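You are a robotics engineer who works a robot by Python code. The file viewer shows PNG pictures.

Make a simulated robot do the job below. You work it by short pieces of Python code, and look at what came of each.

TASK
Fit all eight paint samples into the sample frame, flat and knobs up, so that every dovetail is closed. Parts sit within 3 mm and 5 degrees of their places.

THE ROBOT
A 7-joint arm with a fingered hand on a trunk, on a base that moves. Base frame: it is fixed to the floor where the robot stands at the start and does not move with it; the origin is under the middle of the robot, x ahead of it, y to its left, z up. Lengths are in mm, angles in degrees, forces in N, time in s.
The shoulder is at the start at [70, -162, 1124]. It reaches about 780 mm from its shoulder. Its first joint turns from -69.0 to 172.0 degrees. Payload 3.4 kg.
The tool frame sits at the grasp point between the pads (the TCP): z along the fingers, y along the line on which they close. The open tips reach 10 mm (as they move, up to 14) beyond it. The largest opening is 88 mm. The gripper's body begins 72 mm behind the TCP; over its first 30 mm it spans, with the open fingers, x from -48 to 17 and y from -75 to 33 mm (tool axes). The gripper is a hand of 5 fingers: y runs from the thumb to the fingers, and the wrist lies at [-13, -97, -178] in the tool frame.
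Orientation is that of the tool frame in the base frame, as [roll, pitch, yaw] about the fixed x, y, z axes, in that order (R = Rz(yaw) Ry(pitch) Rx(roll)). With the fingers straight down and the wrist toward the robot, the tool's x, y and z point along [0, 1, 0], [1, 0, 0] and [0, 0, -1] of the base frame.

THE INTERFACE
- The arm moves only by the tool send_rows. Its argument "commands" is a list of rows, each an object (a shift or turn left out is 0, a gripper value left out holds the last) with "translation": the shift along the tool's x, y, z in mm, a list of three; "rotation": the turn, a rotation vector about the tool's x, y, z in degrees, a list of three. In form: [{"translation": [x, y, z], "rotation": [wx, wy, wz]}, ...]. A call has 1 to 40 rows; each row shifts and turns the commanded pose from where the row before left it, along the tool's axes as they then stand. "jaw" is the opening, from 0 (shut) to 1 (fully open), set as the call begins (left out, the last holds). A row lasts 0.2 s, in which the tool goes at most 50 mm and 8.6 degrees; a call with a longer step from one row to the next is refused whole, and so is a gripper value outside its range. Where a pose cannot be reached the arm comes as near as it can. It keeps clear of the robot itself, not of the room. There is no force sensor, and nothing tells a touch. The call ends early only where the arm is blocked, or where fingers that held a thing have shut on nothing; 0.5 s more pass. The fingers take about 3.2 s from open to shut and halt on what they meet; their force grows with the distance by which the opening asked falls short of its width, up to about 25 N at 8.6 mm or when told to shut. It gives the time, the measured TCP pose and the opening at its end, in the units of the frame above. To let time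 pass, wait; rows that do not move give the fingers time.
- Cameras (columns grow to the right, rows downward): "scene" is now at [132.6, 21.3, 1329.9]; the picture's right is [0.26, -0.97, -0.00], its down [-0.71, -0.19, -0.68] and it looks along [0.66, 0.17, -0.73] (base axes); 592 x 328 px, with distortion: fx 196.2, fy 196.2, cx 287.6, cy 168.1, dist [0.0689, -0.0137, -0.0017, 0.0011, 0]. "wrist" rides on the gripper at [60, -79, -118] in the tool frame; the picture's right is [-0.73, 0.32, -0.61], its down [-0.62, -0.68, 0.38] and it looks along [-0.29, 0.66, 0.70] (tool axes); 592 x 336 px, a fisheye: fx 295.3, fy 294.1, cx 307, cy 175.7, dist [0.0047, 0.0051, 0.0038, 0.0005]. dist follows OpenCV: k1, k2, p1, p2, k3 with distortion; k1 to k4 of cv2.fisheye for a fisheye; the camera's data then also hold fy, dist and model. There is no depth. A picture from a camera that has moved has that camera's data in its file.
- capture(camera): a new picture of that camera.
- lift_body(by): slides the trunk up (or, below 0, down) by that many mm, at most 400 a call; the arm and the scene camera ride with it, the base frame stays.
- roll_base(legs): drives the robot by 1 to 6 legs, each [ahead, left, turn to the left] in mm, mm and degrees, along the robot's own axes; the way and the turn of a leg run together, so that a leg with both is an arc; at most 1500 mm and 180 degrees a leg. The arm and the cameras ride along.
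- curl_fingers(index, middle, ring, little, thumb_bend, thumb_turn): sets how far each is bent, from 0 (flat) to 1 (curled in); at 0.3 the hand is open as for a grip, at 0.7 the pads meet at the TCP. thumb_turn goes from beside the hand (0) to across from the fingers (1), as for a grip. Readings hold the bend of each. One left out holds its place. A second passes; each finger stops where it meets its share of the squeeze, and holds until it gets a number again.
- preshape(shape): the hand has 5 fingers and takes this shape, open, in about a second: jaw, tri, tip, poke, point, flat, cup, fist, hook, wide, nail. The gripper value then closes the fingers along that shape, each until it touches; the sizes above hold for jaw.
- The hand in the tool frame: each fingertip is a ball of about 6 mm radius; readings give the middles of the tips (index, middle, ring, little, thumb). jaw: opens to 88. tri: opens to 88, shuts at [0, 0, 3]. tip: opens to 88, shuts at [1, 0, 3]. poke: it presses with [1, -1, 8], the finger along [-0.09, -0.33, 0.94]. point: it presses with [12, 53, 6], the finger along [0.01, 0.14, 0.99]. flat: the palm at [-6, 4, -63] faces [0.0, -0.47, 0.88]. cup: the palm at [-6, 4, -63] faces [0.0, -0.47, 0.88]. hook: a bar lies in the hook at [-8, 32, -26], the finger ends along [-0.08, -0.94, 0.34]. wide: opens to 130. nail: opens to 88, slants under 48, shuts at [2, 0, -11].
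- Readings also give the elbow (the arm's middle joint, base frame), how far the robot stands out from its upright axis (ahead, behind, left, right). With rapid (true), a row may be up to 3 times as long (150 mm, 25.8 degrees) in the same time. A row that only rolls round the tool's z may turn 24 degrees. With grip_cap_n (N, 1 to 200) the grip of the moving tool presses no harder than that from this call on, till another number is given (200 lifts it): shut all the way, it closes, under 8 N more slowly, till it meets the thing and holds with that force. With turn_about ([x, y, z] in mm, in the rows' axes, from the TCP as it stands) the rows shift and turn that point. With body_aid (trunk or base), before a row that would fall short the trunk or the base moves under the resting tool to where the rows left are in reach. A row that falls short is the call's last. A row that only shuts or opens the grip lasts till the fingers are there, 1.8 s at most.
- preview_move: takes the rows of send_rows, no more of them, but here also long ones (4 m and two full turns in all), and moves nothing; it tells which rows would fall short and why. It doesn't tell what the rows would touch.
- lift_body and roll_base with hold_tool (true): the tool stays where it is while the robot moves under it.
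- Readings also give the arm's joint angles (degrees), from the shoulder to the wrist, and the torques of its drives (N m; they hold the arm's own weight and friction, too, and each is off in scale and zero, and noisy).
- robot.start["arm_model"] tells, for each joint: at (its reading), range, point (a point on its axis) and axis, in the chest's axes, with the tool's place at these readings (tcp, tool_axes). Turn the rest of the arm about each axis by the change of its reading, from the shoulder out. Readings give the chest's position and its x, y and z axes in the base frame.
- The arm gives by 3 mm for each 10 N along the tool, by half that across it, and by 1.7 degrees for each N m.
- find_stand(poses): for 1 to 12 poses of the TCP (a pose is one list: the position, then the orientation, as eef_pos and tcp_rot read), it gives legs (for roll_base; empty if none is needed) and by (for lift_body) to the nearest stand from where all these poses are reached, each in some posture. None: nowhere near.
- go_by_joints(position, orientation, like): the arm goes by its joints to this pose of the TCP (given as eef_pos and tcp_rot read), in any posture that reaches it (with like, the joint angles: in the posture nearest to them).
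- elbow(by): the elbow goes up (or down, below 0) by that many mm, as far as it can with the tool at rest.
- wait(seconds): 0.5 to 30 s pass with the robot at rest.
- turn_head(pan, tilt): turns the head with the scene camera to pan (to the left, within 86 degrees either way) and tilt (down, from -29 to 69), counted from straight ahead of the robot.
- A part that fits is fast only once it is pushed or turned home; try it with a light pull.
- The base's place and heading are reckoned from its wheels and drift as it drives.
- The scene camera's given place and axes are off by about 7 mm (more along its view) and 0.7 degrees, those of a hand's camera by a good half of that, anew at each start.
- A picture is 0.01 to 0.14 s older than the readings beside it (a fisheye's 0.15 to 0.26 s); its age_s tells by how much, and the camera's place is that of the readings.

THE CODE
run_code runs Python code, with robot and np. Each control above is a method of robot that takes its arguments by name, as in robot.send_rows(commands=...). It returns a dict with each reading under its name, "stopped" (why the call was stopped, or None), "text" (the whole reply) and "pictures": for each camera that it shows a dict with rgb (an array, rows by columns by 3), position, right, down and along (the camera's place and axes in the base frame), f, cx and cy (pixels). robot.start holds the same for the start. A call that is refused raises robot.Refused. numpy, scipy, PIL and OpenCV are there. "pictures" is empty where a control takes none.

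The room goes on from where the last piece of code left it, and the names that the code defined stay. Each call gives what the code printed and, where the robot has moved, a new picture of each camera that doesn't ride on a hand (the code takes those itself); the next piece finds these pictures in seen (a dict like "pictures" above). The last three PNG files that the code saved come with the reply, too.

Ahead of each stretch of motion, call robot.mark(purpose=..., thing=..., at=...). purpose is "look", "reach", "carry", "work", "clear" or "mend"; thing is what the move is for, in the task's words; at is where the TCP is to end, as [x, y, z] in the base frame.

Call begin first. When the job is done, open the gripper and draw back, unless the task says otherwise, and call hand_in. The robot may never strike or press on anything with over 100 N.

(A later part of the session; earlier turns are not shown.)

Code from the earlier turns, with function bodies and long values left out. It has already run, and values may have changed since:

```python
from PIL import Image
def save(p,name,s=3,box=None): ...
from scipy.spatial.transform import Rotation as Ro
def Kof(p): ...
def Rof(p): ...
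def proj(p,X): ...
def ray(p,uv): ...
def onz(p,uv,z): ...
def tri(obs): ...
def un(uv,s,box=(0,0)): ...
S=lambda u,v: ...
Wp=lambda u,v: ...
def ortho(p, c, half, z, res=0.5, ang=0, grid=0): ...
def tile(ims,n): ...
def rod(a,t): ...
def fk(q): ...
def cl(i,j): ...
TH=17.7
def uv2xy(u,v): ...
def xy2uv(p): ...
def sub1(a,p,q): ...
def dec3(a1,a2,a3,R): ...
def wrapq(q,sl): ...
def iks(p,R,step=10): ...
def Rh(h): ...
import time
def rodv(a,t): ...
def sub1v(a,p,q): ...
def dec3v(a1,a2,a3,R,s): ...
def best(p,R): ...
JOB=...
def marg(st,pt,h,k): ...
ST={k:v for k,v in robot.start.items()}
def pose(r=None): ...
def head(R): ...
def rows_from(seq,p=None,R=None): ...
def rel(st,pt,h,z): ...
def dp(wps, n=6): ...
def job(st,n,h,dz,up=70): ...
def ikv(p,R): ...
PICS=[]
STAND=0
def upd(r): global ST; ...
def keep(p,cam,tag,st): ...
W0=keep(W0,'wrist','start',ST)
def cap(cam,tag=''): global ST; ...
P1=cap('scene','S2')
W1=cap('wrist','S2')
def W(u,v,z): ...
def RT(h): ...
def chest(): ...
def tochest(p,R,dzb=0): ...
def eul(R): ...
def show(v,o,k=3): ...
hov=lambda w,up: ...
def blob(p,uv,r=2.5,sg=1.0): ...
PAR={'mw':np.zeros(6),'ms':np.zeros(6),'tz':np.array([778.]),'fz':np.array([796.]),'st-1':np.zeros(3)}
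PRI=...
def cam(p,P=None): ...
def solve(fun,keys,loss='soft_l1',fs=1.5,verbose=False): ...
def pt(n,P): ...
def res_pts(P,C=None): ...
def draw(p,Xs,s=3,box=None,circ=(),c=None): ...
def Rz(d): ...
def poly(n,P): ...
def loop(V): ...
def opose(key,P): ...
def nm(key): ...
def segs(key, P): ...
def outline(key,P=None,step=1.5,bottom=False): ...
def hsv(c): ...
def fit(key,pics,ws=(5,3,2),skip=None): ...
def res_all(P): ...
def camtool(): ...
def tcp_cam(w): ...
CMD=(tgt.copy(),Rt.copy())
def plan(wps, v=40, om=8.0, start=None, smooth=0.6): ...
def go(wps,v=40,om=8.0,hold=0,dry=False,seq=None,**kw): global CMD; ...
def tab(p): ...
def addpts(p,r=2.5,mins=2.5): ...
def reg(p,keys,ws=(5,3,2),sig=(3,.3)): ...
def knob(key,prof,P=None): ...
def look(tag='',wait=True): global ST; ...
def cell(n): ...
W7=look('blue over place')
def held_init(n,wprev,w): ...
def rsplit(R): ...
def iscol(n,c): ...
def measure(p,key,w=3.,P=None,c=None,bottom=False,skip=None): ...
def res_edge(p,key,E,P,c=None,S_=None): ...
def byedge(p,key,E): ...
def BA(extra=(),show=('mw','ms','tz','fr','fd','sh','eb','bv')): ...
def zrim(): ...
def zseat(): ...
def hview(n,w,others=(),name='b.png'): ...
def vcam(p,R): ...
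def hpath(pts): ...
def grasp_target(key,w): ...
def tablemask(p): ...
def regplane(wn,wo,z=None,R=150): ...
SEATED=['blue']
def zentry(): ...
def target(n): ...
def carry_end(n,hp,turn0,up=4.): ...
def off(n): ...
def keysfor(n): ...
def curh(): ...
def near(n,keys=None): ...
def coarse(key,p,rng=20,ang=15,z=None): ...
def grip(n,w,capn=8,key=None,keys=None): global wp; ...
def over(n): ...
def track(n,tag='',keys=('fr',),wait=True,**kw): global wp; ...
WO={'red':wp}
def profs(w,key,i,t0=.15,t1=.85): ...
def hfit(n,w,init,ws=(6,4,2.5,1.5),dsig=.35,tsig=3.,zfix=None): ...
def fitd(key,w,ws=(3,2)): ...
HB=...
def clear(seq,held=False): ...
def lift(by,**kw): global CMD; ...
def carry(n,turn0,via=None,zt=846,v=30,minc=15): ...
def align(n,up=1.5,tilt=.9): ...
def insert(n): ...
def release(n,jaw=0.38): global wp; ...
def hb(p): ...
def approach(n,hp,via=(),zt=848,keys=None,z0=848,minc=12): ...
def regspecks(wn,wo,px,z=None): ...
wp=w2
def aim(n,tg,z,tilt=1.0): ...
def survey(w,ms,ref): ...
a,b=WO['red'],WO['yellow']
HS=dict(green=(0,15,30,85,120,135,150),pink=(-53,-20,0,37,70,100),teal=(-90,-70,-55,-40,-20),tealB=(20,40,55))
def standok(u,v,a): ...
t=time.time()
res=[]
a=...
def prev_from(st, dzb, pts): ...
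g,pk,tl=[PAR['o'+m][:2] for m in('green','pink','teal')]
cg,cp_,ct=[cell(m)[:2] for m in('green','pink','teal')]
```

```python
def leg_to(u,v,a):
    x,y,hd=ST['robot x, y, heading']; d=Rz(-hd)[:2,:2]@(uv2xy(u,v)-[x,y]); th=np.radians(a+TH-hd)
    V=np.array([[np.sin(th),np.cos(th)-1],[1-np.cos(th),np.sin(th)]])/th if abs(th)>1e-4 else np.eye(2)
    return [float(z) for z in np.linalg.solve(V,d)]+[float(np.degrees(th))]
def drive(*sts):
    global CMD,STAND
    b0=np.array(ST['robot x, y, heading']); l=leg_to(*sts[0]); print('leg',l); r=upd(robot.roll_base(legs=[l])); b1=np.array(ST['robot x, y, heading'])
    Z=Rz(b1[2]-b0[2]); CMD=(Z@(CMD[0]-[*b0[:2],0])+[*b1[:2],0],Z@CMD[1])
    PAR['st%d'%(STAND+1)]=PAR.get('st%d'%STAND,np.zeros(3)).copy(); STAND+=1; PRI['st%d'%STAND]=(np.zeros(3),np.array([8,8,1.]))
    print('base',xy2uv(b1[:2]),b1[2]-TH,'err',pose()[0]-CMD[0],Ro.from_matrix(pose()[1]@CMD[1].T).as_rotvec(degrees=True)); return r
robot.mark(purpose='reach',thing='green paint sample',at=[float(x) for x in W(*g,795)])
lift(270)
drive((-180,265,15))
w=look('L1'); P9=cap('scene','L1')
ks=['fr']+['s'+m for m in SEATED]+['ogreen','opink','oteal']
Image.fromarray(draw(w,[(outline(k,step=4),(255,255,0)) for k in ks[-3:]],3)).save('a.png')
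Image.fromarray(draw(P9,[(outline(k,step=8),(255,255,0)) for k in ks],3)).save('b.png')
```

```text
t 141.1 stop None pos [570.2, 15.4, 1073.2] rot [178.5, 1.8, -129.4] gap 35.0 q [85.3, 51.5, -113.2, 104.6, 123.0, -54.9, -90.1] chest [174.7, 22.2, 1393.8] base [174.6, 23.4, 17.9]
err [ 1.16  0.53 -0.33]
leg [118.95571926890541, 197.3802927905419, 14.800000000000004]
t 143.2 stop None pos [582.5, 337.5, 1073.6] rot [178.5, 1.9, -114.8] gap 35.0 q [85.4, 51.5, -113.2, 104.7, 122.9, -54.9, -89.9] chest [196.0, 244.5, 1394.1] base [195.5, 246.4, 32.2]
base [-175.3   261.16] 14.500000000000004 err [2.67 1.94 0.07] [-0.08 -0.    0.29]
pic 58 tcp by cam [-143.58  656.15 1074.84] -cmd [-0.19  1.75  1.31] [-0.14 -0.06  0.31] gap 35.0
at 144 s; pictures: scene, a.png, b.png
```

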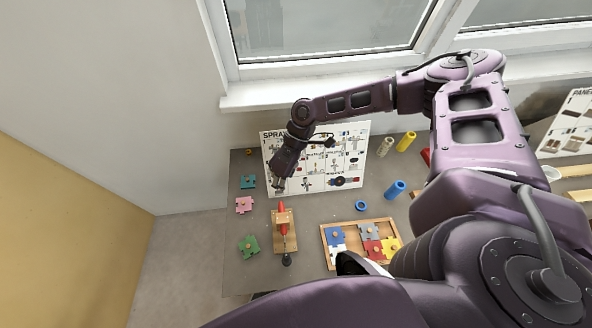

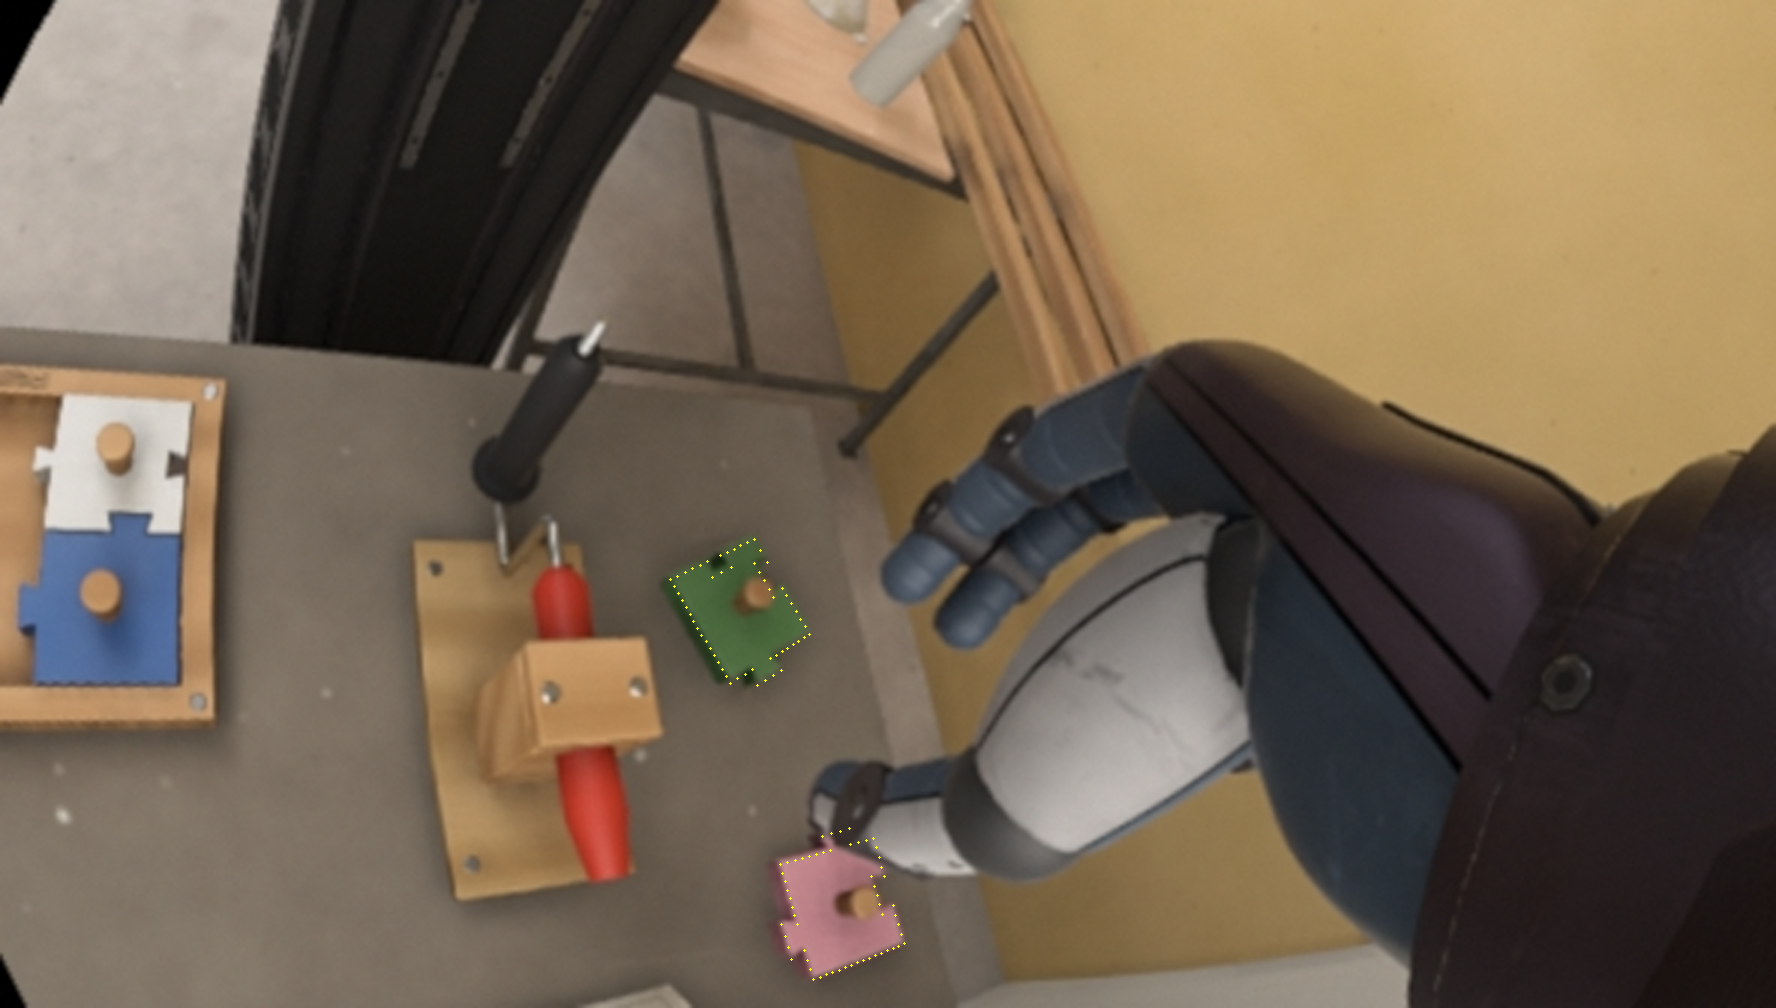

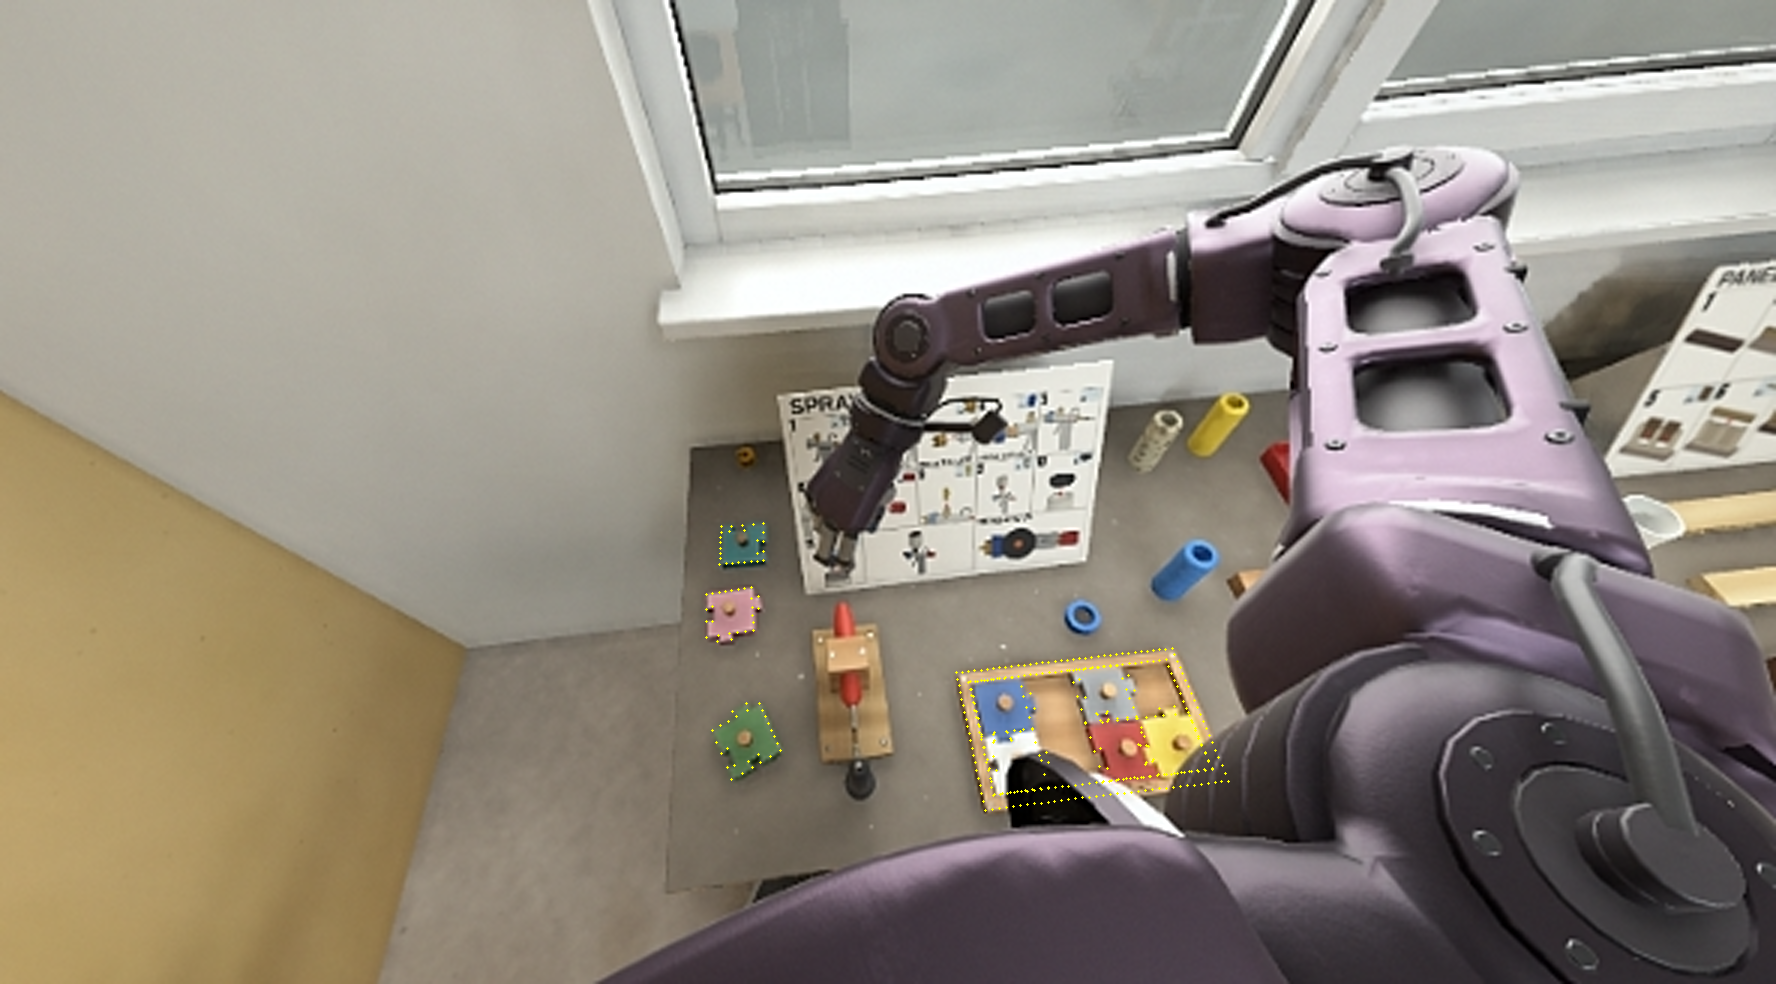

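```python
def regstand(ps,keys):
    k='st%d'%STAND
    for p in ps: PAR['j%d'%p['id']]=np.zeros(6); PRI['j%d'%p['id']]=(np.zeros(6),np.r_[[1.]*3,[.1]*3])
    for x in(5,3,1.5):
        Es=[(p,q,measure(p,q,x)) for p in ps for q in keys]; SS={q:segs(q,PAR) for q in keys}
        def f(P): C={p['id']:cam(p,P) for p in ps}; return np.concatenate([res_edge(p,q,E,P,C[p['id']],SS[q]) for p,q,E in Es if E is not None])
        sd,_=solve(f,[k]+['j%d'%p['id'] for p in ps],'cauchy' if x<=3 else 'soft_l1')
    print(k,PAR[k],sd[k],[PAR['j%d'%p['id']] for p in ps],'mad',np.median(np.abs(f(PAR)))*.3)
regstand([w,P9],ks)
def drift(p):
    s=PAR.get('st%d'%STAND,np.zeros(3)); b=np.r_[ST['robot x, y, heading'][:2],0]; return tab(Rz(s[2])@(p-b)+b+[s[0],s[1],0]-p)
def carry_end(n,hp,turn0,up=4.5):
    c=target(n); h=PAR['h'+n]; d=h[:3]-tab(CMD[0])-drift(CMD[0]); turn=turn0+(c[2]-h[3]-turn0+180)%360-180; d2=Rz(turn)@d
    return np.r_[c[:2]-d2[:2]*.5-drift(W(*c[:2],800))[:2],zentry()+up-d[2],hp+turn]
print(drift(W(*g,800)),drift(W(*cg,800)))
for nm_,obs in dict(bend=[(w,(550,522)),(W7,(1215,192))],hnear=[(w,(557,567)),(W7,(1262,245)),(P1,(460,632))],hfar=[(w,(609,876)),(W1,(686,425)),(P1,(454,506))],b1=[(w,(645,638)),(W1,(565,495)),(P1,(407,595))],b2=[(w,(662,733)),(W1,(612,440)),(P1,(405,551))],b3=[(w,(525,643)),(W1,(645,567)),(P1,(487,574))]).items():
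    X,e=tri([(cam(p),un(u,3)) for p,u in obs]); print(nm_,tab(X).round(),np.array(e).round(1).tolist())
```

```text
st1 [ 1.26 -0.09  0.12] [0.93 1.07 0.08] [array([-1.62,  0.62,  0.87, -0.05,  0.13, -0.12]), array([-0.57,  0.08,  0.17,  0.01, -0.09,  0.03])] mad 0.15739447859853967
[-0.16  0.9   0.  ] [-0.01  1.74  0.  ]
bend [-165.  535.  857.] [[0.0, -0.1], [0.0, 0.1]]
hnear [-164.  558.  861.] [[-0.4, 1.0], [1.3, -0.6], [0.2, 0.7]]
hfar [-165.  682.  861.] [[0.7, 0.4], [0.1, 0.8], [-0.2, -0.0]]
b1 [-189.  594.  881.] [[-0.7, -0.0], [-0.2, -0.2], [-0.3, -0.0]]
b2 [-188.  632.  882.] [[-0.1, -0.1], [0.2, -0.4], [0.1, 0.2]]
b3 [-139.  593.  876.] [[-1.8, 1.0], [0.4, 0.6], [-1.6, 0.4]]
at 144 s; pictures: none, as the robot has not moved
```

```python
import inspect
s=cap('scene'); w=cap('wrist')
from PIL import Image
Image.fromarray(s['rgb']).resize((1184,656)).save('/tmp/a_s.png')
Image.fromarray(w['rgb']).resize((1184,672)).save('/tmp/a_w.png')
print(SEATED, {k:np.round(v,2) for k,v in PAR.items()})
```

```text
['blue', 'white', 'red', 'yellow', 'grey'] {'mw': array([ 0.34,  1.88, -2.97,  0.2 , -0.04,  0.11]), 'ms': array([ 3.55,  0.88, 10.62, -0.15, -0.06,  0.07]), 'tz': array([768.06]), 'fz': array([788.94]), 'st-1': array([-1.79,  1.23, -0.34]), 'pfFL': array([557.66, 193.64]), 'pfNL': array([417.23, 150.12]), 'pfFR': array([639.97, -72.76]), 'pfNR': array([ 499.41, -116.42]), 'psNR': array([464.32, 285.15, 775.82]), 'psFR': array([596.29, 326.33, 781.03]), 'psNL': array([442.31, 352.01, 779.75]), 'pbL': array([529.56, 361.5 , 880.59]), 'pbR': array([539.32, 326.6 , 881.92]), 'ptA': array([617.86, 142.52]), 'ptB': array([370.3 , 285.12]), 'ptC': array([337.17, 441.61]), 'ptD': array([ 671.7 , -195.66]), 'ptE': array([ 688.96, -226.87]), 'ptF': array([ 663.9 , -238.59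]), 'ptG': array([532.91, 248.42]), 'ptH': array([525.7 , 409.06]), 'ptI': array([544.57, 476.29]), 'ptJ': array([ 716.49, -381.73]), 'ptK': array([ 637.95, -207.77]), 'ptL': array([710.77, 100.12]), 'ptM': array([412.22, 224.82]), 'j0': array([-0.23, -0.38, -0.15, -0.  ,  0.02,  0.04]), 'j1': array([ 0.36,  0.1 , -0.43,  0.03,  0.07, -0.04]), 'j2': array([ 0.31,  0.4 , -0.05, -0.  , -0.01, -0.03]), 'j3': array([ 1.  , -0.37, -0.21, -0.03,  0.04, -0.01]), 'j4': array([ 0.07,  0.01,  0.33,  0.  , -0.01, -0.01]), 'j5': array([ 0.3 , -0.07, -0.2 ,  0.05,  0.08, -0.07]), 'sh': array([32.29,  8.1 ,  9.08,  8.95,  8.49,  4.54,  1.56,  2.41, 14.49]), 'fr': array([123.85, 515.42,  -0.49, 788.01]), 'fd': array([132.32,  66.41,  13.79,  12.19]), 'eb': array([-0.07,  0.21]), 'oblue': array([364.49, 480.97, -91.79]), 'ored': array([342.26, 599.1 , -96.13]), 'ogreen': array([-301.33,  550.37,  112.07]), 'owhite': array([479.28, 531.13, 131.38]), 'oyellow': array([396.91, 802.81, -93.8 ]), 'ogrey': array([293.59, 779.97, 184.04]), 'opink': array([-321.27,  725.01,    1.41]), 'oteal': array([-301.46,  833.18,  177.95]), 'oblue_2': array([394.83, 478.73, -91.45]), 'j6': array([ 1.15, -0.42, -1.87, -0.01,  0.01, -0.04]), 'j9': array([-0.02, -0.17,  0.14,  0.02, -0.02,  0.  ]), 'j11': array([-0.24,  0.01,  0.96,  0.03, -0.03, -0.02]), 'j12': array([-0.04,  0.02, -0.52,  0.03,  0.  , -0.01]), 'hblue': array([ 24.55, 550.36, 790.25,  -1.12,   0.58,   0.91]), 'j13': array([-1.09, -0.03, -0.65, -0.03,  0.09,  0.03]), 'bv': array([-0.05,  0.18]), 'oblue_3': array([394.63, 479.1 , -91.05]), 'j14': array([ 0.93,  0.71,  0.87, -0.04,  0.07, -0.03]), 'j15': array([ 0.83,  0.76,  0.89, -0.03,  0.06, -0.02]), 'j16': array([ 0.87,  0.7 ,  0.84, -0.04,  0.06, -0.03]), 'j17': array([-0.11,  0.33, -0.03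, -0.02,  0.01, -0.01]), 'j18': array([-0.18,  0.29,  0.01, -0.01,  0.01, -0.02]), 'j19': array([-0.16,  0.21,  0.07, -0.02,  0.  , -0.04]), 'j20': array([-0.76,  1.51,  0.41,  0.01,  0.03,  0.04]), 'j21': array([-0.87,  1.07,  0.08, -0.04, -0.13, -0.  ]), 'sblue': array([ 25.32, 549.71,  -0.85]), 'swhite': array([ 24.47, 483.1 ,  -0.52]), 'j22': array([-0.58, -0.41,  1.14, -0.02,  0.07,  0.04]), 'j24': array([-2.4 ,  0.46,  1.65,  0.04, -0.03, -0.02]), 'hwhite': array([ 24.05, 483.11, 790.49,  -0.71,   0.3 ,   1.33]), 'j25': array([0.93, 1.58, 0.81, 0.04, 0.05, 0.  ]), 'j26': array([ 0.01, -0.01,  0.8 , -0.  ,  0.04,  0.08]), 'j27': array([-0.45,  0.18,  1.59, -0.01,  0.06,  0.03]), 'j28': array([-0.37,  1.47,  0.35,  0.13,  0.04, -0.08]), 'j29': array([ 1.05,  0.56,  0.69,  0.07,  0.04, -0.09]), 'j30': array([ 0.09, -0.45, -0.81, -0.03, -0.09, -0.06]), 'j31': array([-0.3 ,  0.08,  0.02,  0.01, -0.02, -0.02]), 'hred': array([155.73, 481.78, 790.65,  -0.49,  -1.09,   0.34]), 'j32': array([ 0.38,  0.36,  0.96, -0.3 , -0.02,  0.16]), 'j33': array([ 0.66,  0.96, -0.  , -0.14, -0.21, -0.06]), 'j34': array([-0.24,  0.88, -0.55, -0.04, -0.27, -0.06]), 'j35': array([-0.23,  0.88, -0.51, -0.05, -0.28, -0.07]), 'j36': array([-0.41,  0.59,  0.26,  0.03, -0.11, -0.03]), 'sred': array([156.47, 481.48,  -1.12]), 'ored_2': array([341.59, 599.52, -96.11]), 'dl': array([0.14]), 'j38': array([-0.07, -0.26, -1.31,  0.16,  0.02,  0.08]), 'j37': array([ 0.18, -0.72, -0.43,  0.04, -0.01,  0.04]), 'j40': array([-0.77, -1.16, -0.89,  0.03,  0.05, -0.02]), 'hyellow': array([222.97, 480.86, 790.81,  -0.3 ,  -0.17,  -0.13]), 'j41': array([-0.88,  1.08,  0.2 ,  0.09,  0.16, -0.04]), 'j42': array([-1.  ,  1.01, -0.36,  0.09,  0.13, -0.11]), 'j43': array([ 0.02, -0.3 ,  0.32, -0.01, -0.  , -0.03]),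 'j44': array([-0.19, -0.22,  0.28,  0.01, -0.01, -0.1 ]), 'j45': array([-1.29,  0.32,  0.81,  0.06, -0.03, -0.03]), 'syellow': array([222.97, 480.94,  -0.48]), 'j47': array([-1.88, -0.23,  0.19,  0.1 ,  0.11,  0.04]), 'j49': array([-2.07, -0.95, -0.23,  0.04,  0.08,  0.11]), 'hgrey': array([158.27, 548.34, 790.89,  -0.57,   0.29,   0.34]), 'j50': array([-0.91,  0.99, -0.46,  0.1 ,  0.04, -0.1 ]), 'j51': array([-0.88,  1.11, -0.02,  0.03,  0.1 , -0.07]), 'j52': array([-0.81,  0.79, -0.05,  0.15, -0.08, -0.06]), 'j53': array([-1.76,  1.05, -0.12,  0.02,  0.14, -0.22]), 'sgrey': array([158.05, 548.4 ,  -0.54]), 'j54': array([-1.29, -0.1 ,  0.82, -0.04,  0.17, -0.12]), 'j55': array([-1.25, -0.1 ,  0.87, -0.03,  0.16, -0.11]), 'j56': array([-1.35, -0.12,  0.79, -0.04,  0.2 , -0.09]), 'j57': array([-1.57,  0.2 , -0.68,  0.02,  0.09, -0.17]), 'st1': array([ 1.26, -0.09,  0.12]), 'j58': array([-1.62,  0.62,  0.87, -0.05,  0.13, -0.12]), 'j59': array([-0.57,  0.08,  0.17,  0.01, -0.09,  0.03])}
at 144 s; pictures: a_s.png, a_w.png
```

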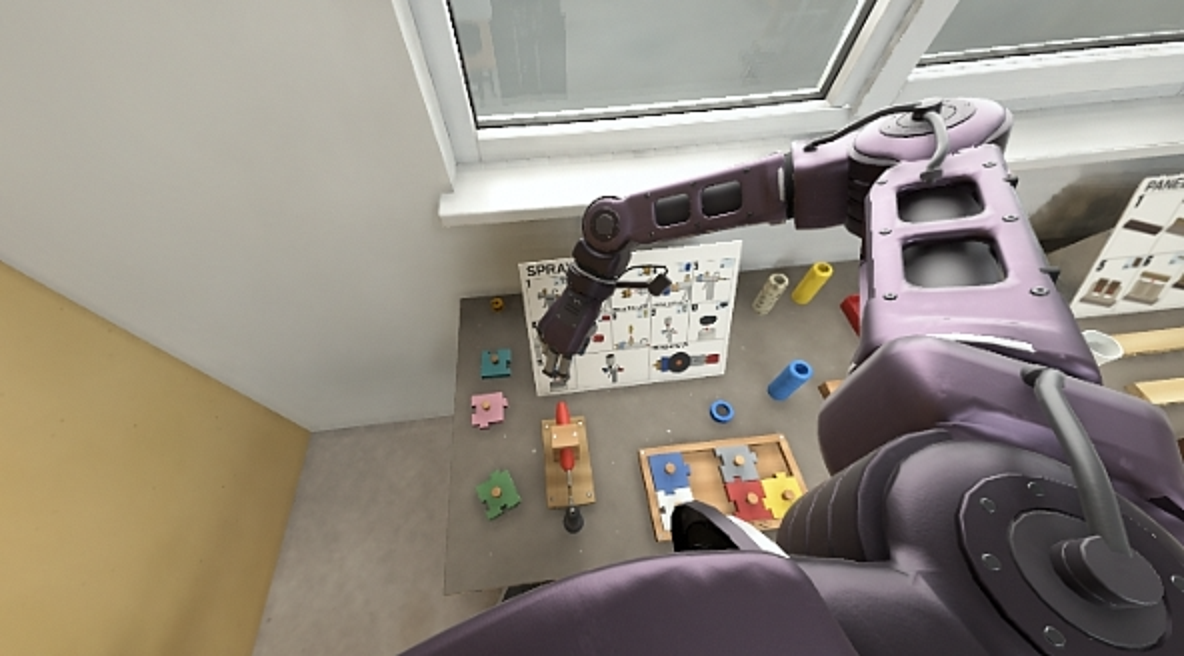

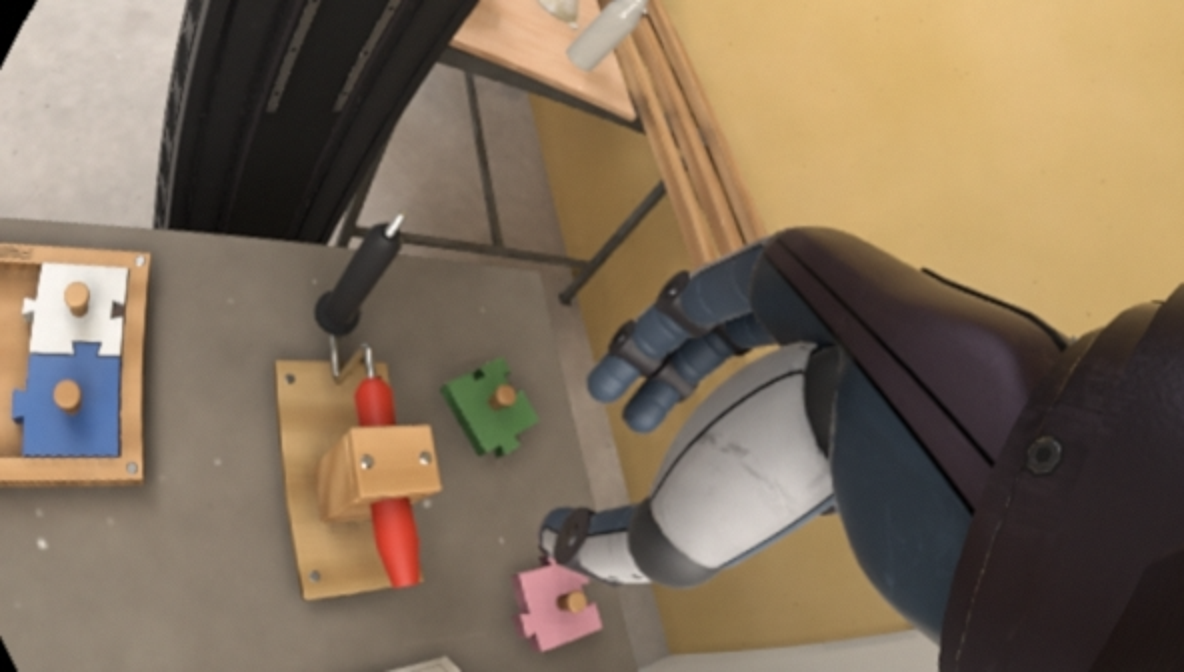

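```python
w=approach('green',127,zt=960)
print(tab(CMD[0]),curh(),ST['t'])
```

```text
13 {'roller': 46, 'block': 46, 'rhandle': 60} every row is in reach
t 146.9 stop None pos [435.4, 455.2, 824.4] rot [-180.0, -0.3, -125.0] gap 37.2 q [49.2, 13.6, -113.8, 67.9, 107.3, -27.7, -78.3] chest [197.1, 242.9, 1393.7] base [195.5, 246.5, 32.2]
rows 13 err [2.69 0.81 0.4 ] [-0.25  0.17  0.3 ]
pic 62 tcp by cam [-300.57  552.08  824.88] -cmd [0.75 1.71 0.88] [-0.15 -0.12  0.22] gap 37.2
coarse ogreen [ 0.5 -0.5  0. ]
ogreen [-300.72  550.02  112.09] sd [0.05 0.06 0.1 ] n 104 mad px 0.15
moved [ 0.6  -0.35  0.01]
[-301.33  550.37  824.  ] 127.0 147.4
at 147 s; pictures: scene, a.png
```

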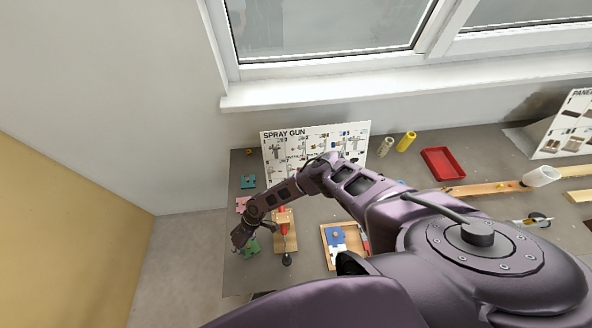

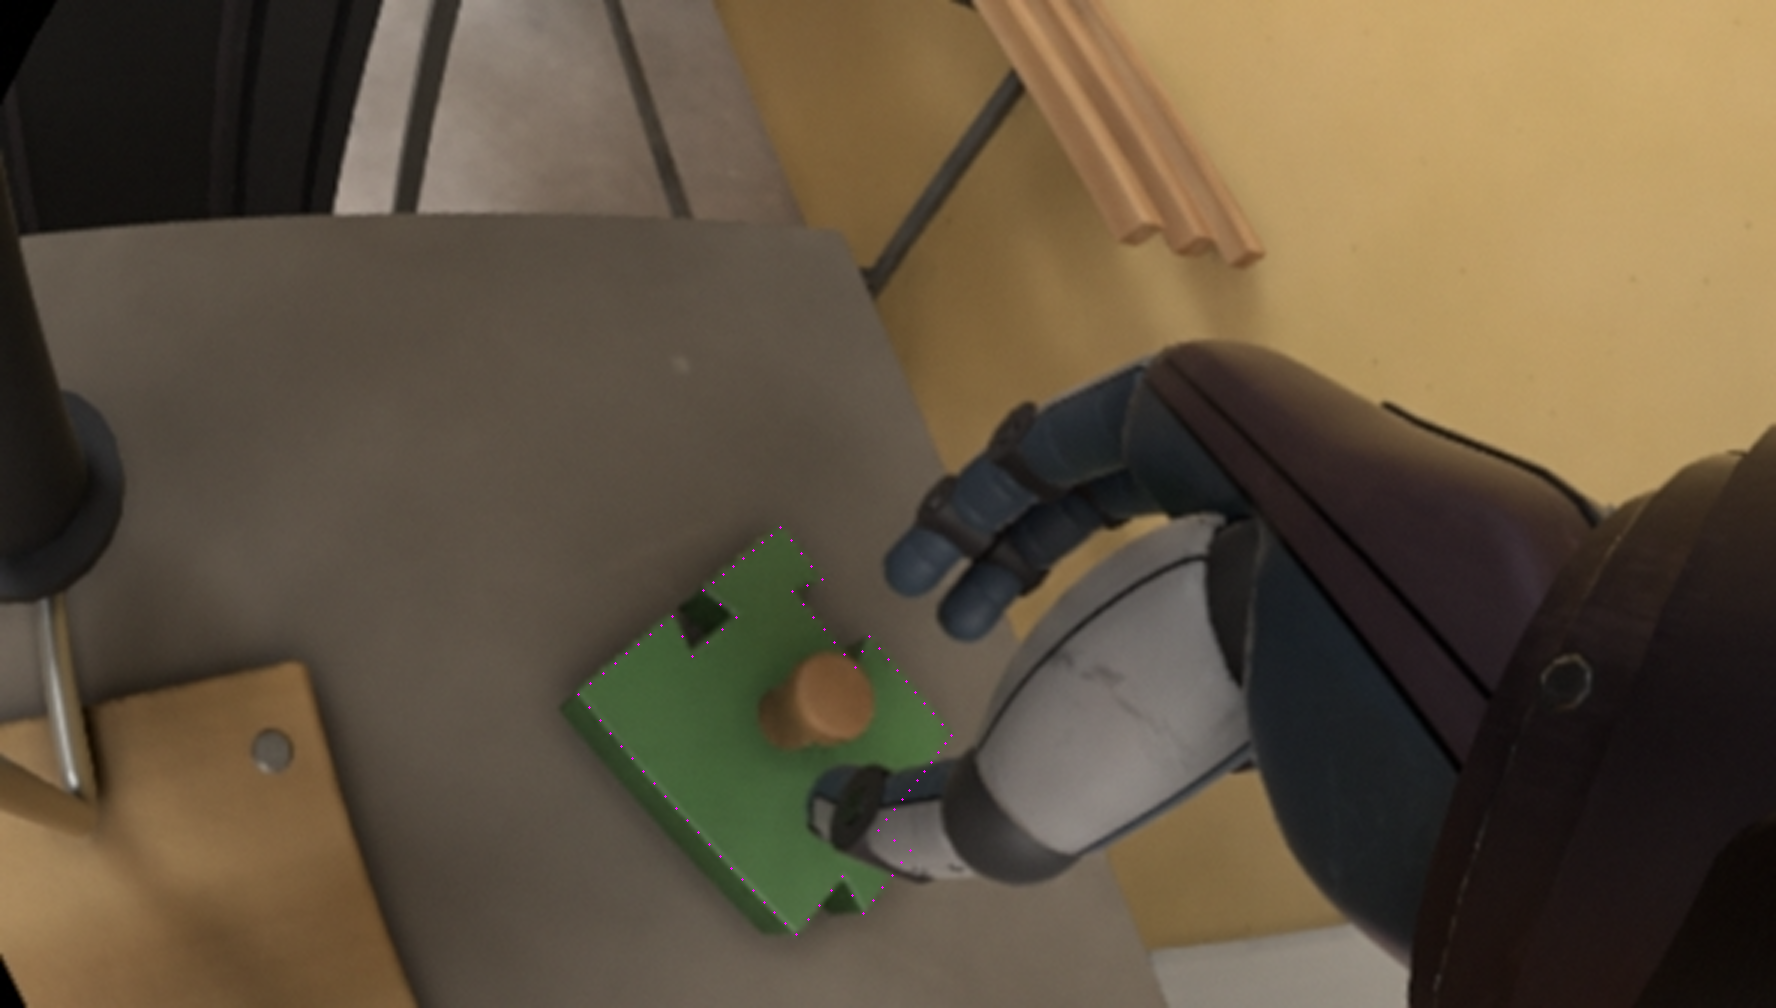

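```python
gt=grasp_target('ogreen',w); print(clear([(gt,CMD[1])]))
if min(clear([(gt,CMD[1])]).values(),default=99)>15:
    w2=grip('green',w,keys=['ogreen'])
```

```text
{'roller': 35, 'block': 33, 'rhandle': 35, 'rwire': 44}
grasp at [-301.    546.6   793.49]
t 148.4 stop None pos [432.1, 452.9, 794.5] rot [-179.9, -0.3, -125.1] gap 37.3 q [43.1, 10.8, -109.0, 57.9, 109.8, -30.4, -87.6] chest [196.7, 242.8, 1393.8] base [195.5, 246.5, 32.2]
rows 4 err [ 2.89 -0.04  1.01] [-0.3   0.09  0.2 ]
t 150.8 stop None pos [432.4, 452.1, 794.0] rot [-179.9, -0.2, -125.1] gap 3.5 q [43.2, 10.9, -109.1, 58.1, 109.7, -30.3, -87.3] chest [197.6, 244.2, 1393.2] base [195.5, 246.4, 32.2]
pic 63 tcp by cam [-300.41  548.21  795.23] -cmd [0.59 1.61 1.73] [-0.05 -0.21  0.23] gap 3.4
reg 63 shift [-0.8  -0.44 -0.88] turn [-0.03  0.   -0.08] n 92 mad 0.10
lay at [-300.72  550.02  782.55] 112.08642758862115
hgreen [-301.16  549.87  782.15  112.36   -0.09    0.49] dl [0.17] n 137 mad 0.09 dist 165.26 -> 165.85
hgreen [-301.05  549.9   782.34  112.41   -0.22    0.52] dl [0.12] n 139 mad 0.09 dist 165.85 -> 165.63
t 151.3 [[8.1, 5.9, 4.4], [-6.3, 6.5, 2.4], [0.5, -12.3, 2.9]] [0.69, 0.69, 1.0, 1.0, 0.66, 1.0]
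at 151 s; pictures: scene, b.png
```

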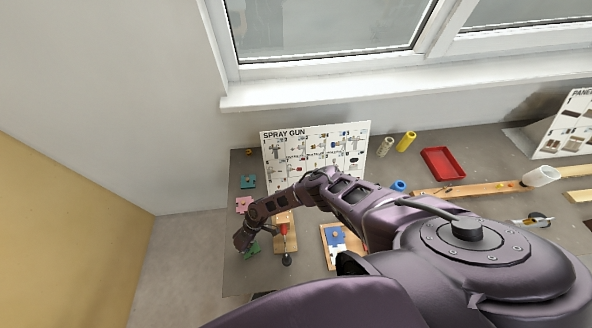

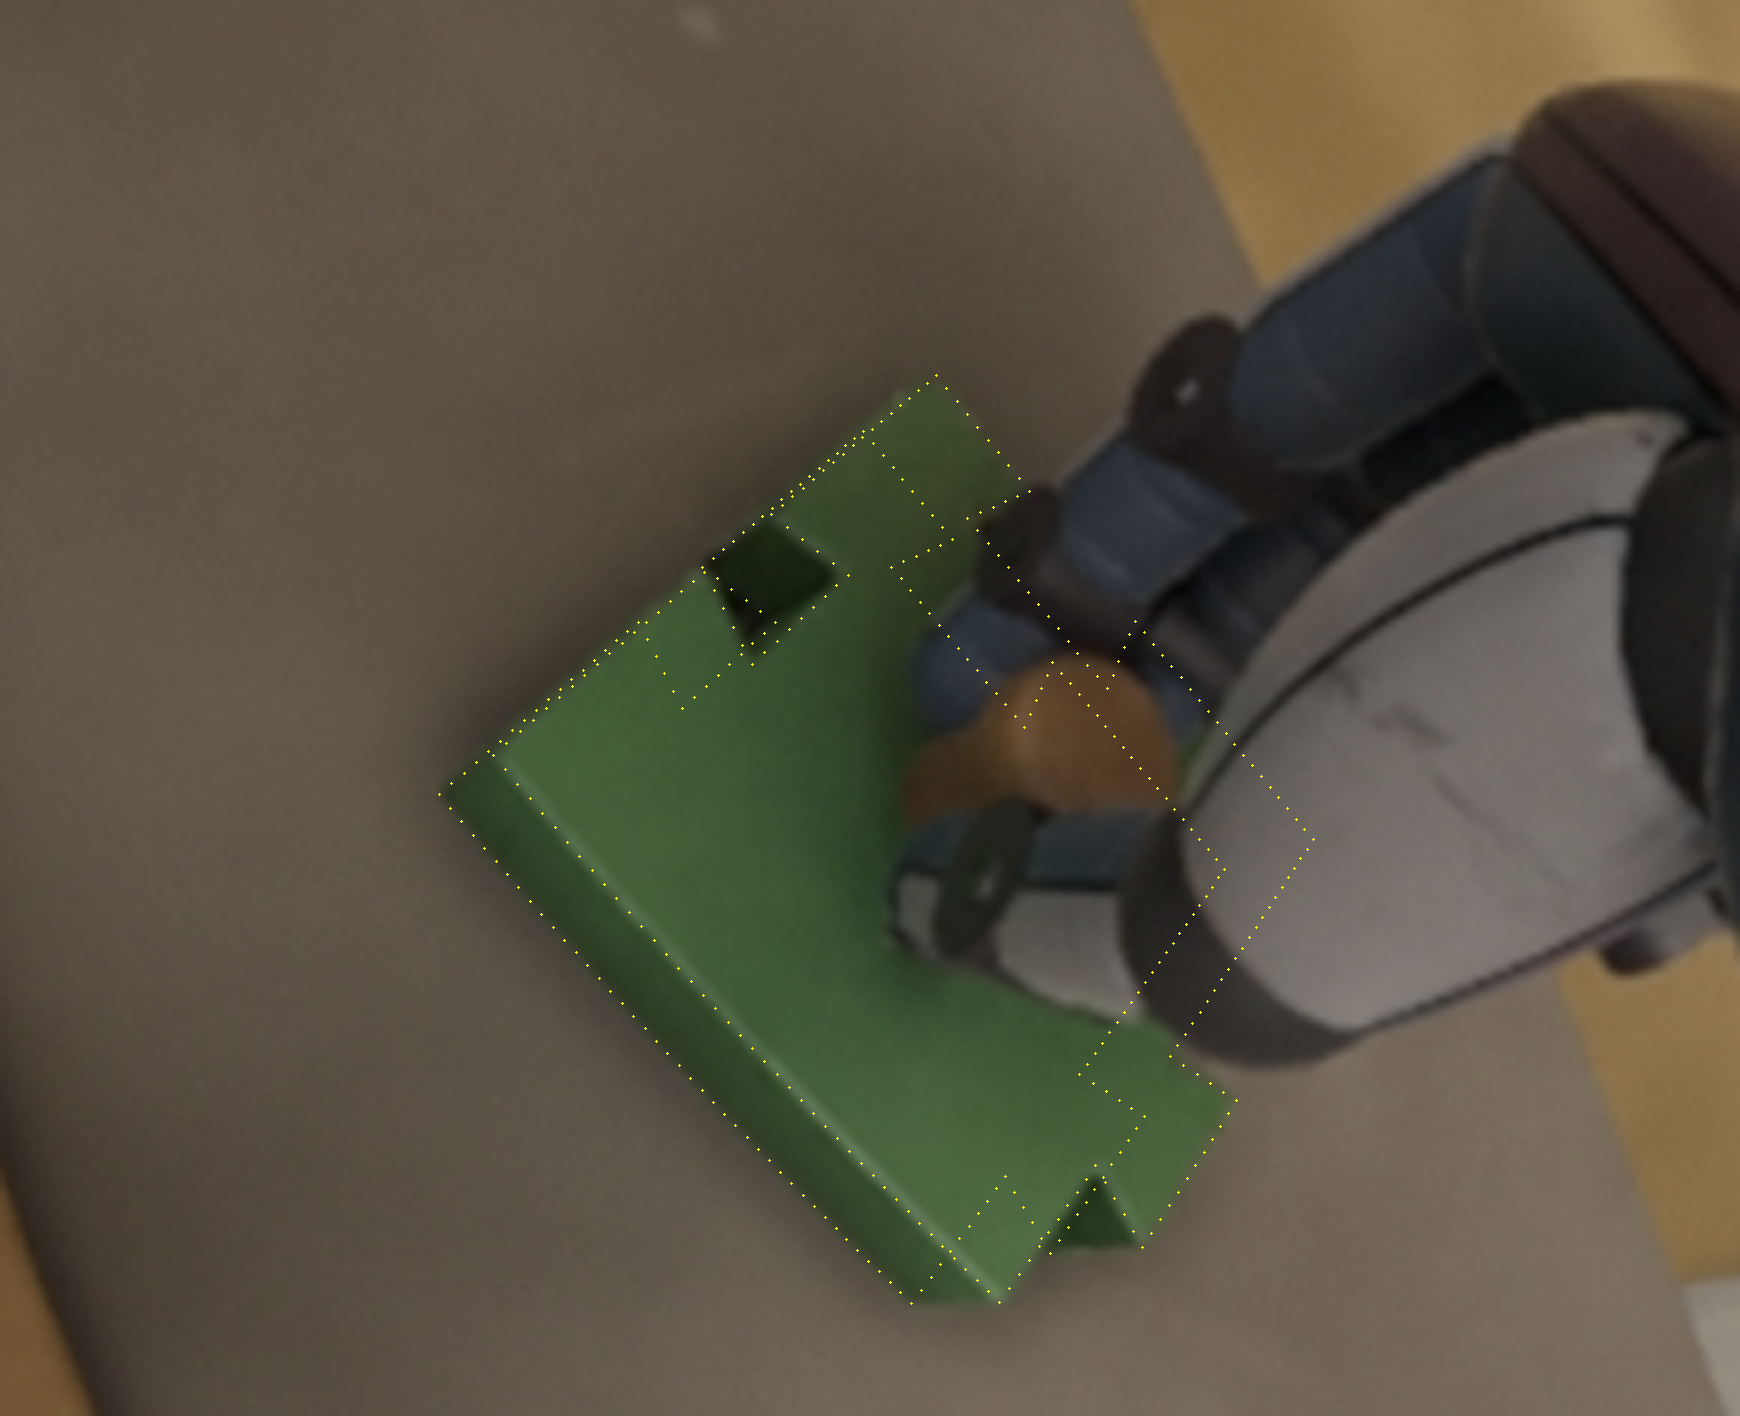

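```python
t0=tab(CMD[0])
ok=carry('green',-112.6,via=[(*t0[:2],985,127),(-90,560,985,90)],zt=856)
print(ok,curh())
```

```text
end [ 89.47 481.29 820.47  14.01]
28 {'roller': 33, 'block': 45, 'rhandle': 53, 'rwire': 62} every row is in reach
t 157.3 stop None pos [487.4, 59.2, 822.8] rot [-179.9, 0.0, 121.9] gap 3.6 q [-20.9, 63.9, -65.0, 96.3, -60.3, -40.6, 130.4] chest [194.9, 240.5, 1393.5] base [195.5, 246.5, 32.2]
rows 28 err [ 1.69 -1.9   2.33] [-0.05  0.08  0.19]
pic 64 tcp by cam [ 92.52 482.21 822.46] -cmd [3.05 0.93 1.99] [-0.04 -0.02  0.23] gap 3.6
reg 64 shift [-2.94 -0.27 -1.66] turn [ 0.15 -0.14  0.  ] n 598 mad 0.22
rigid [ 90.87 483.32 809.13  -0.51   0.84  -0.32]
hgreen [ 90.63 483.96 809.53  -1.23  -0.13  -1.03] dl [0.04] n 132 mad 0.12 dist 165.63 -> 165.62
t 157.8 [[8.1, 5.9, 4.4], [-7.5, 7.0, 3.4], [0.5, -12.3, 2.9]] [0.68, 0.69, 1.0, 1.0, 0.66, 1.0]
OFF bottom [ 0.35  1.41 -0.65] above entry 4.72 above seat 19.21 tilt [-0.13 -1.03]
True 14.005213868715401
at 158 s; pictures: scene, b.png, a.png
```

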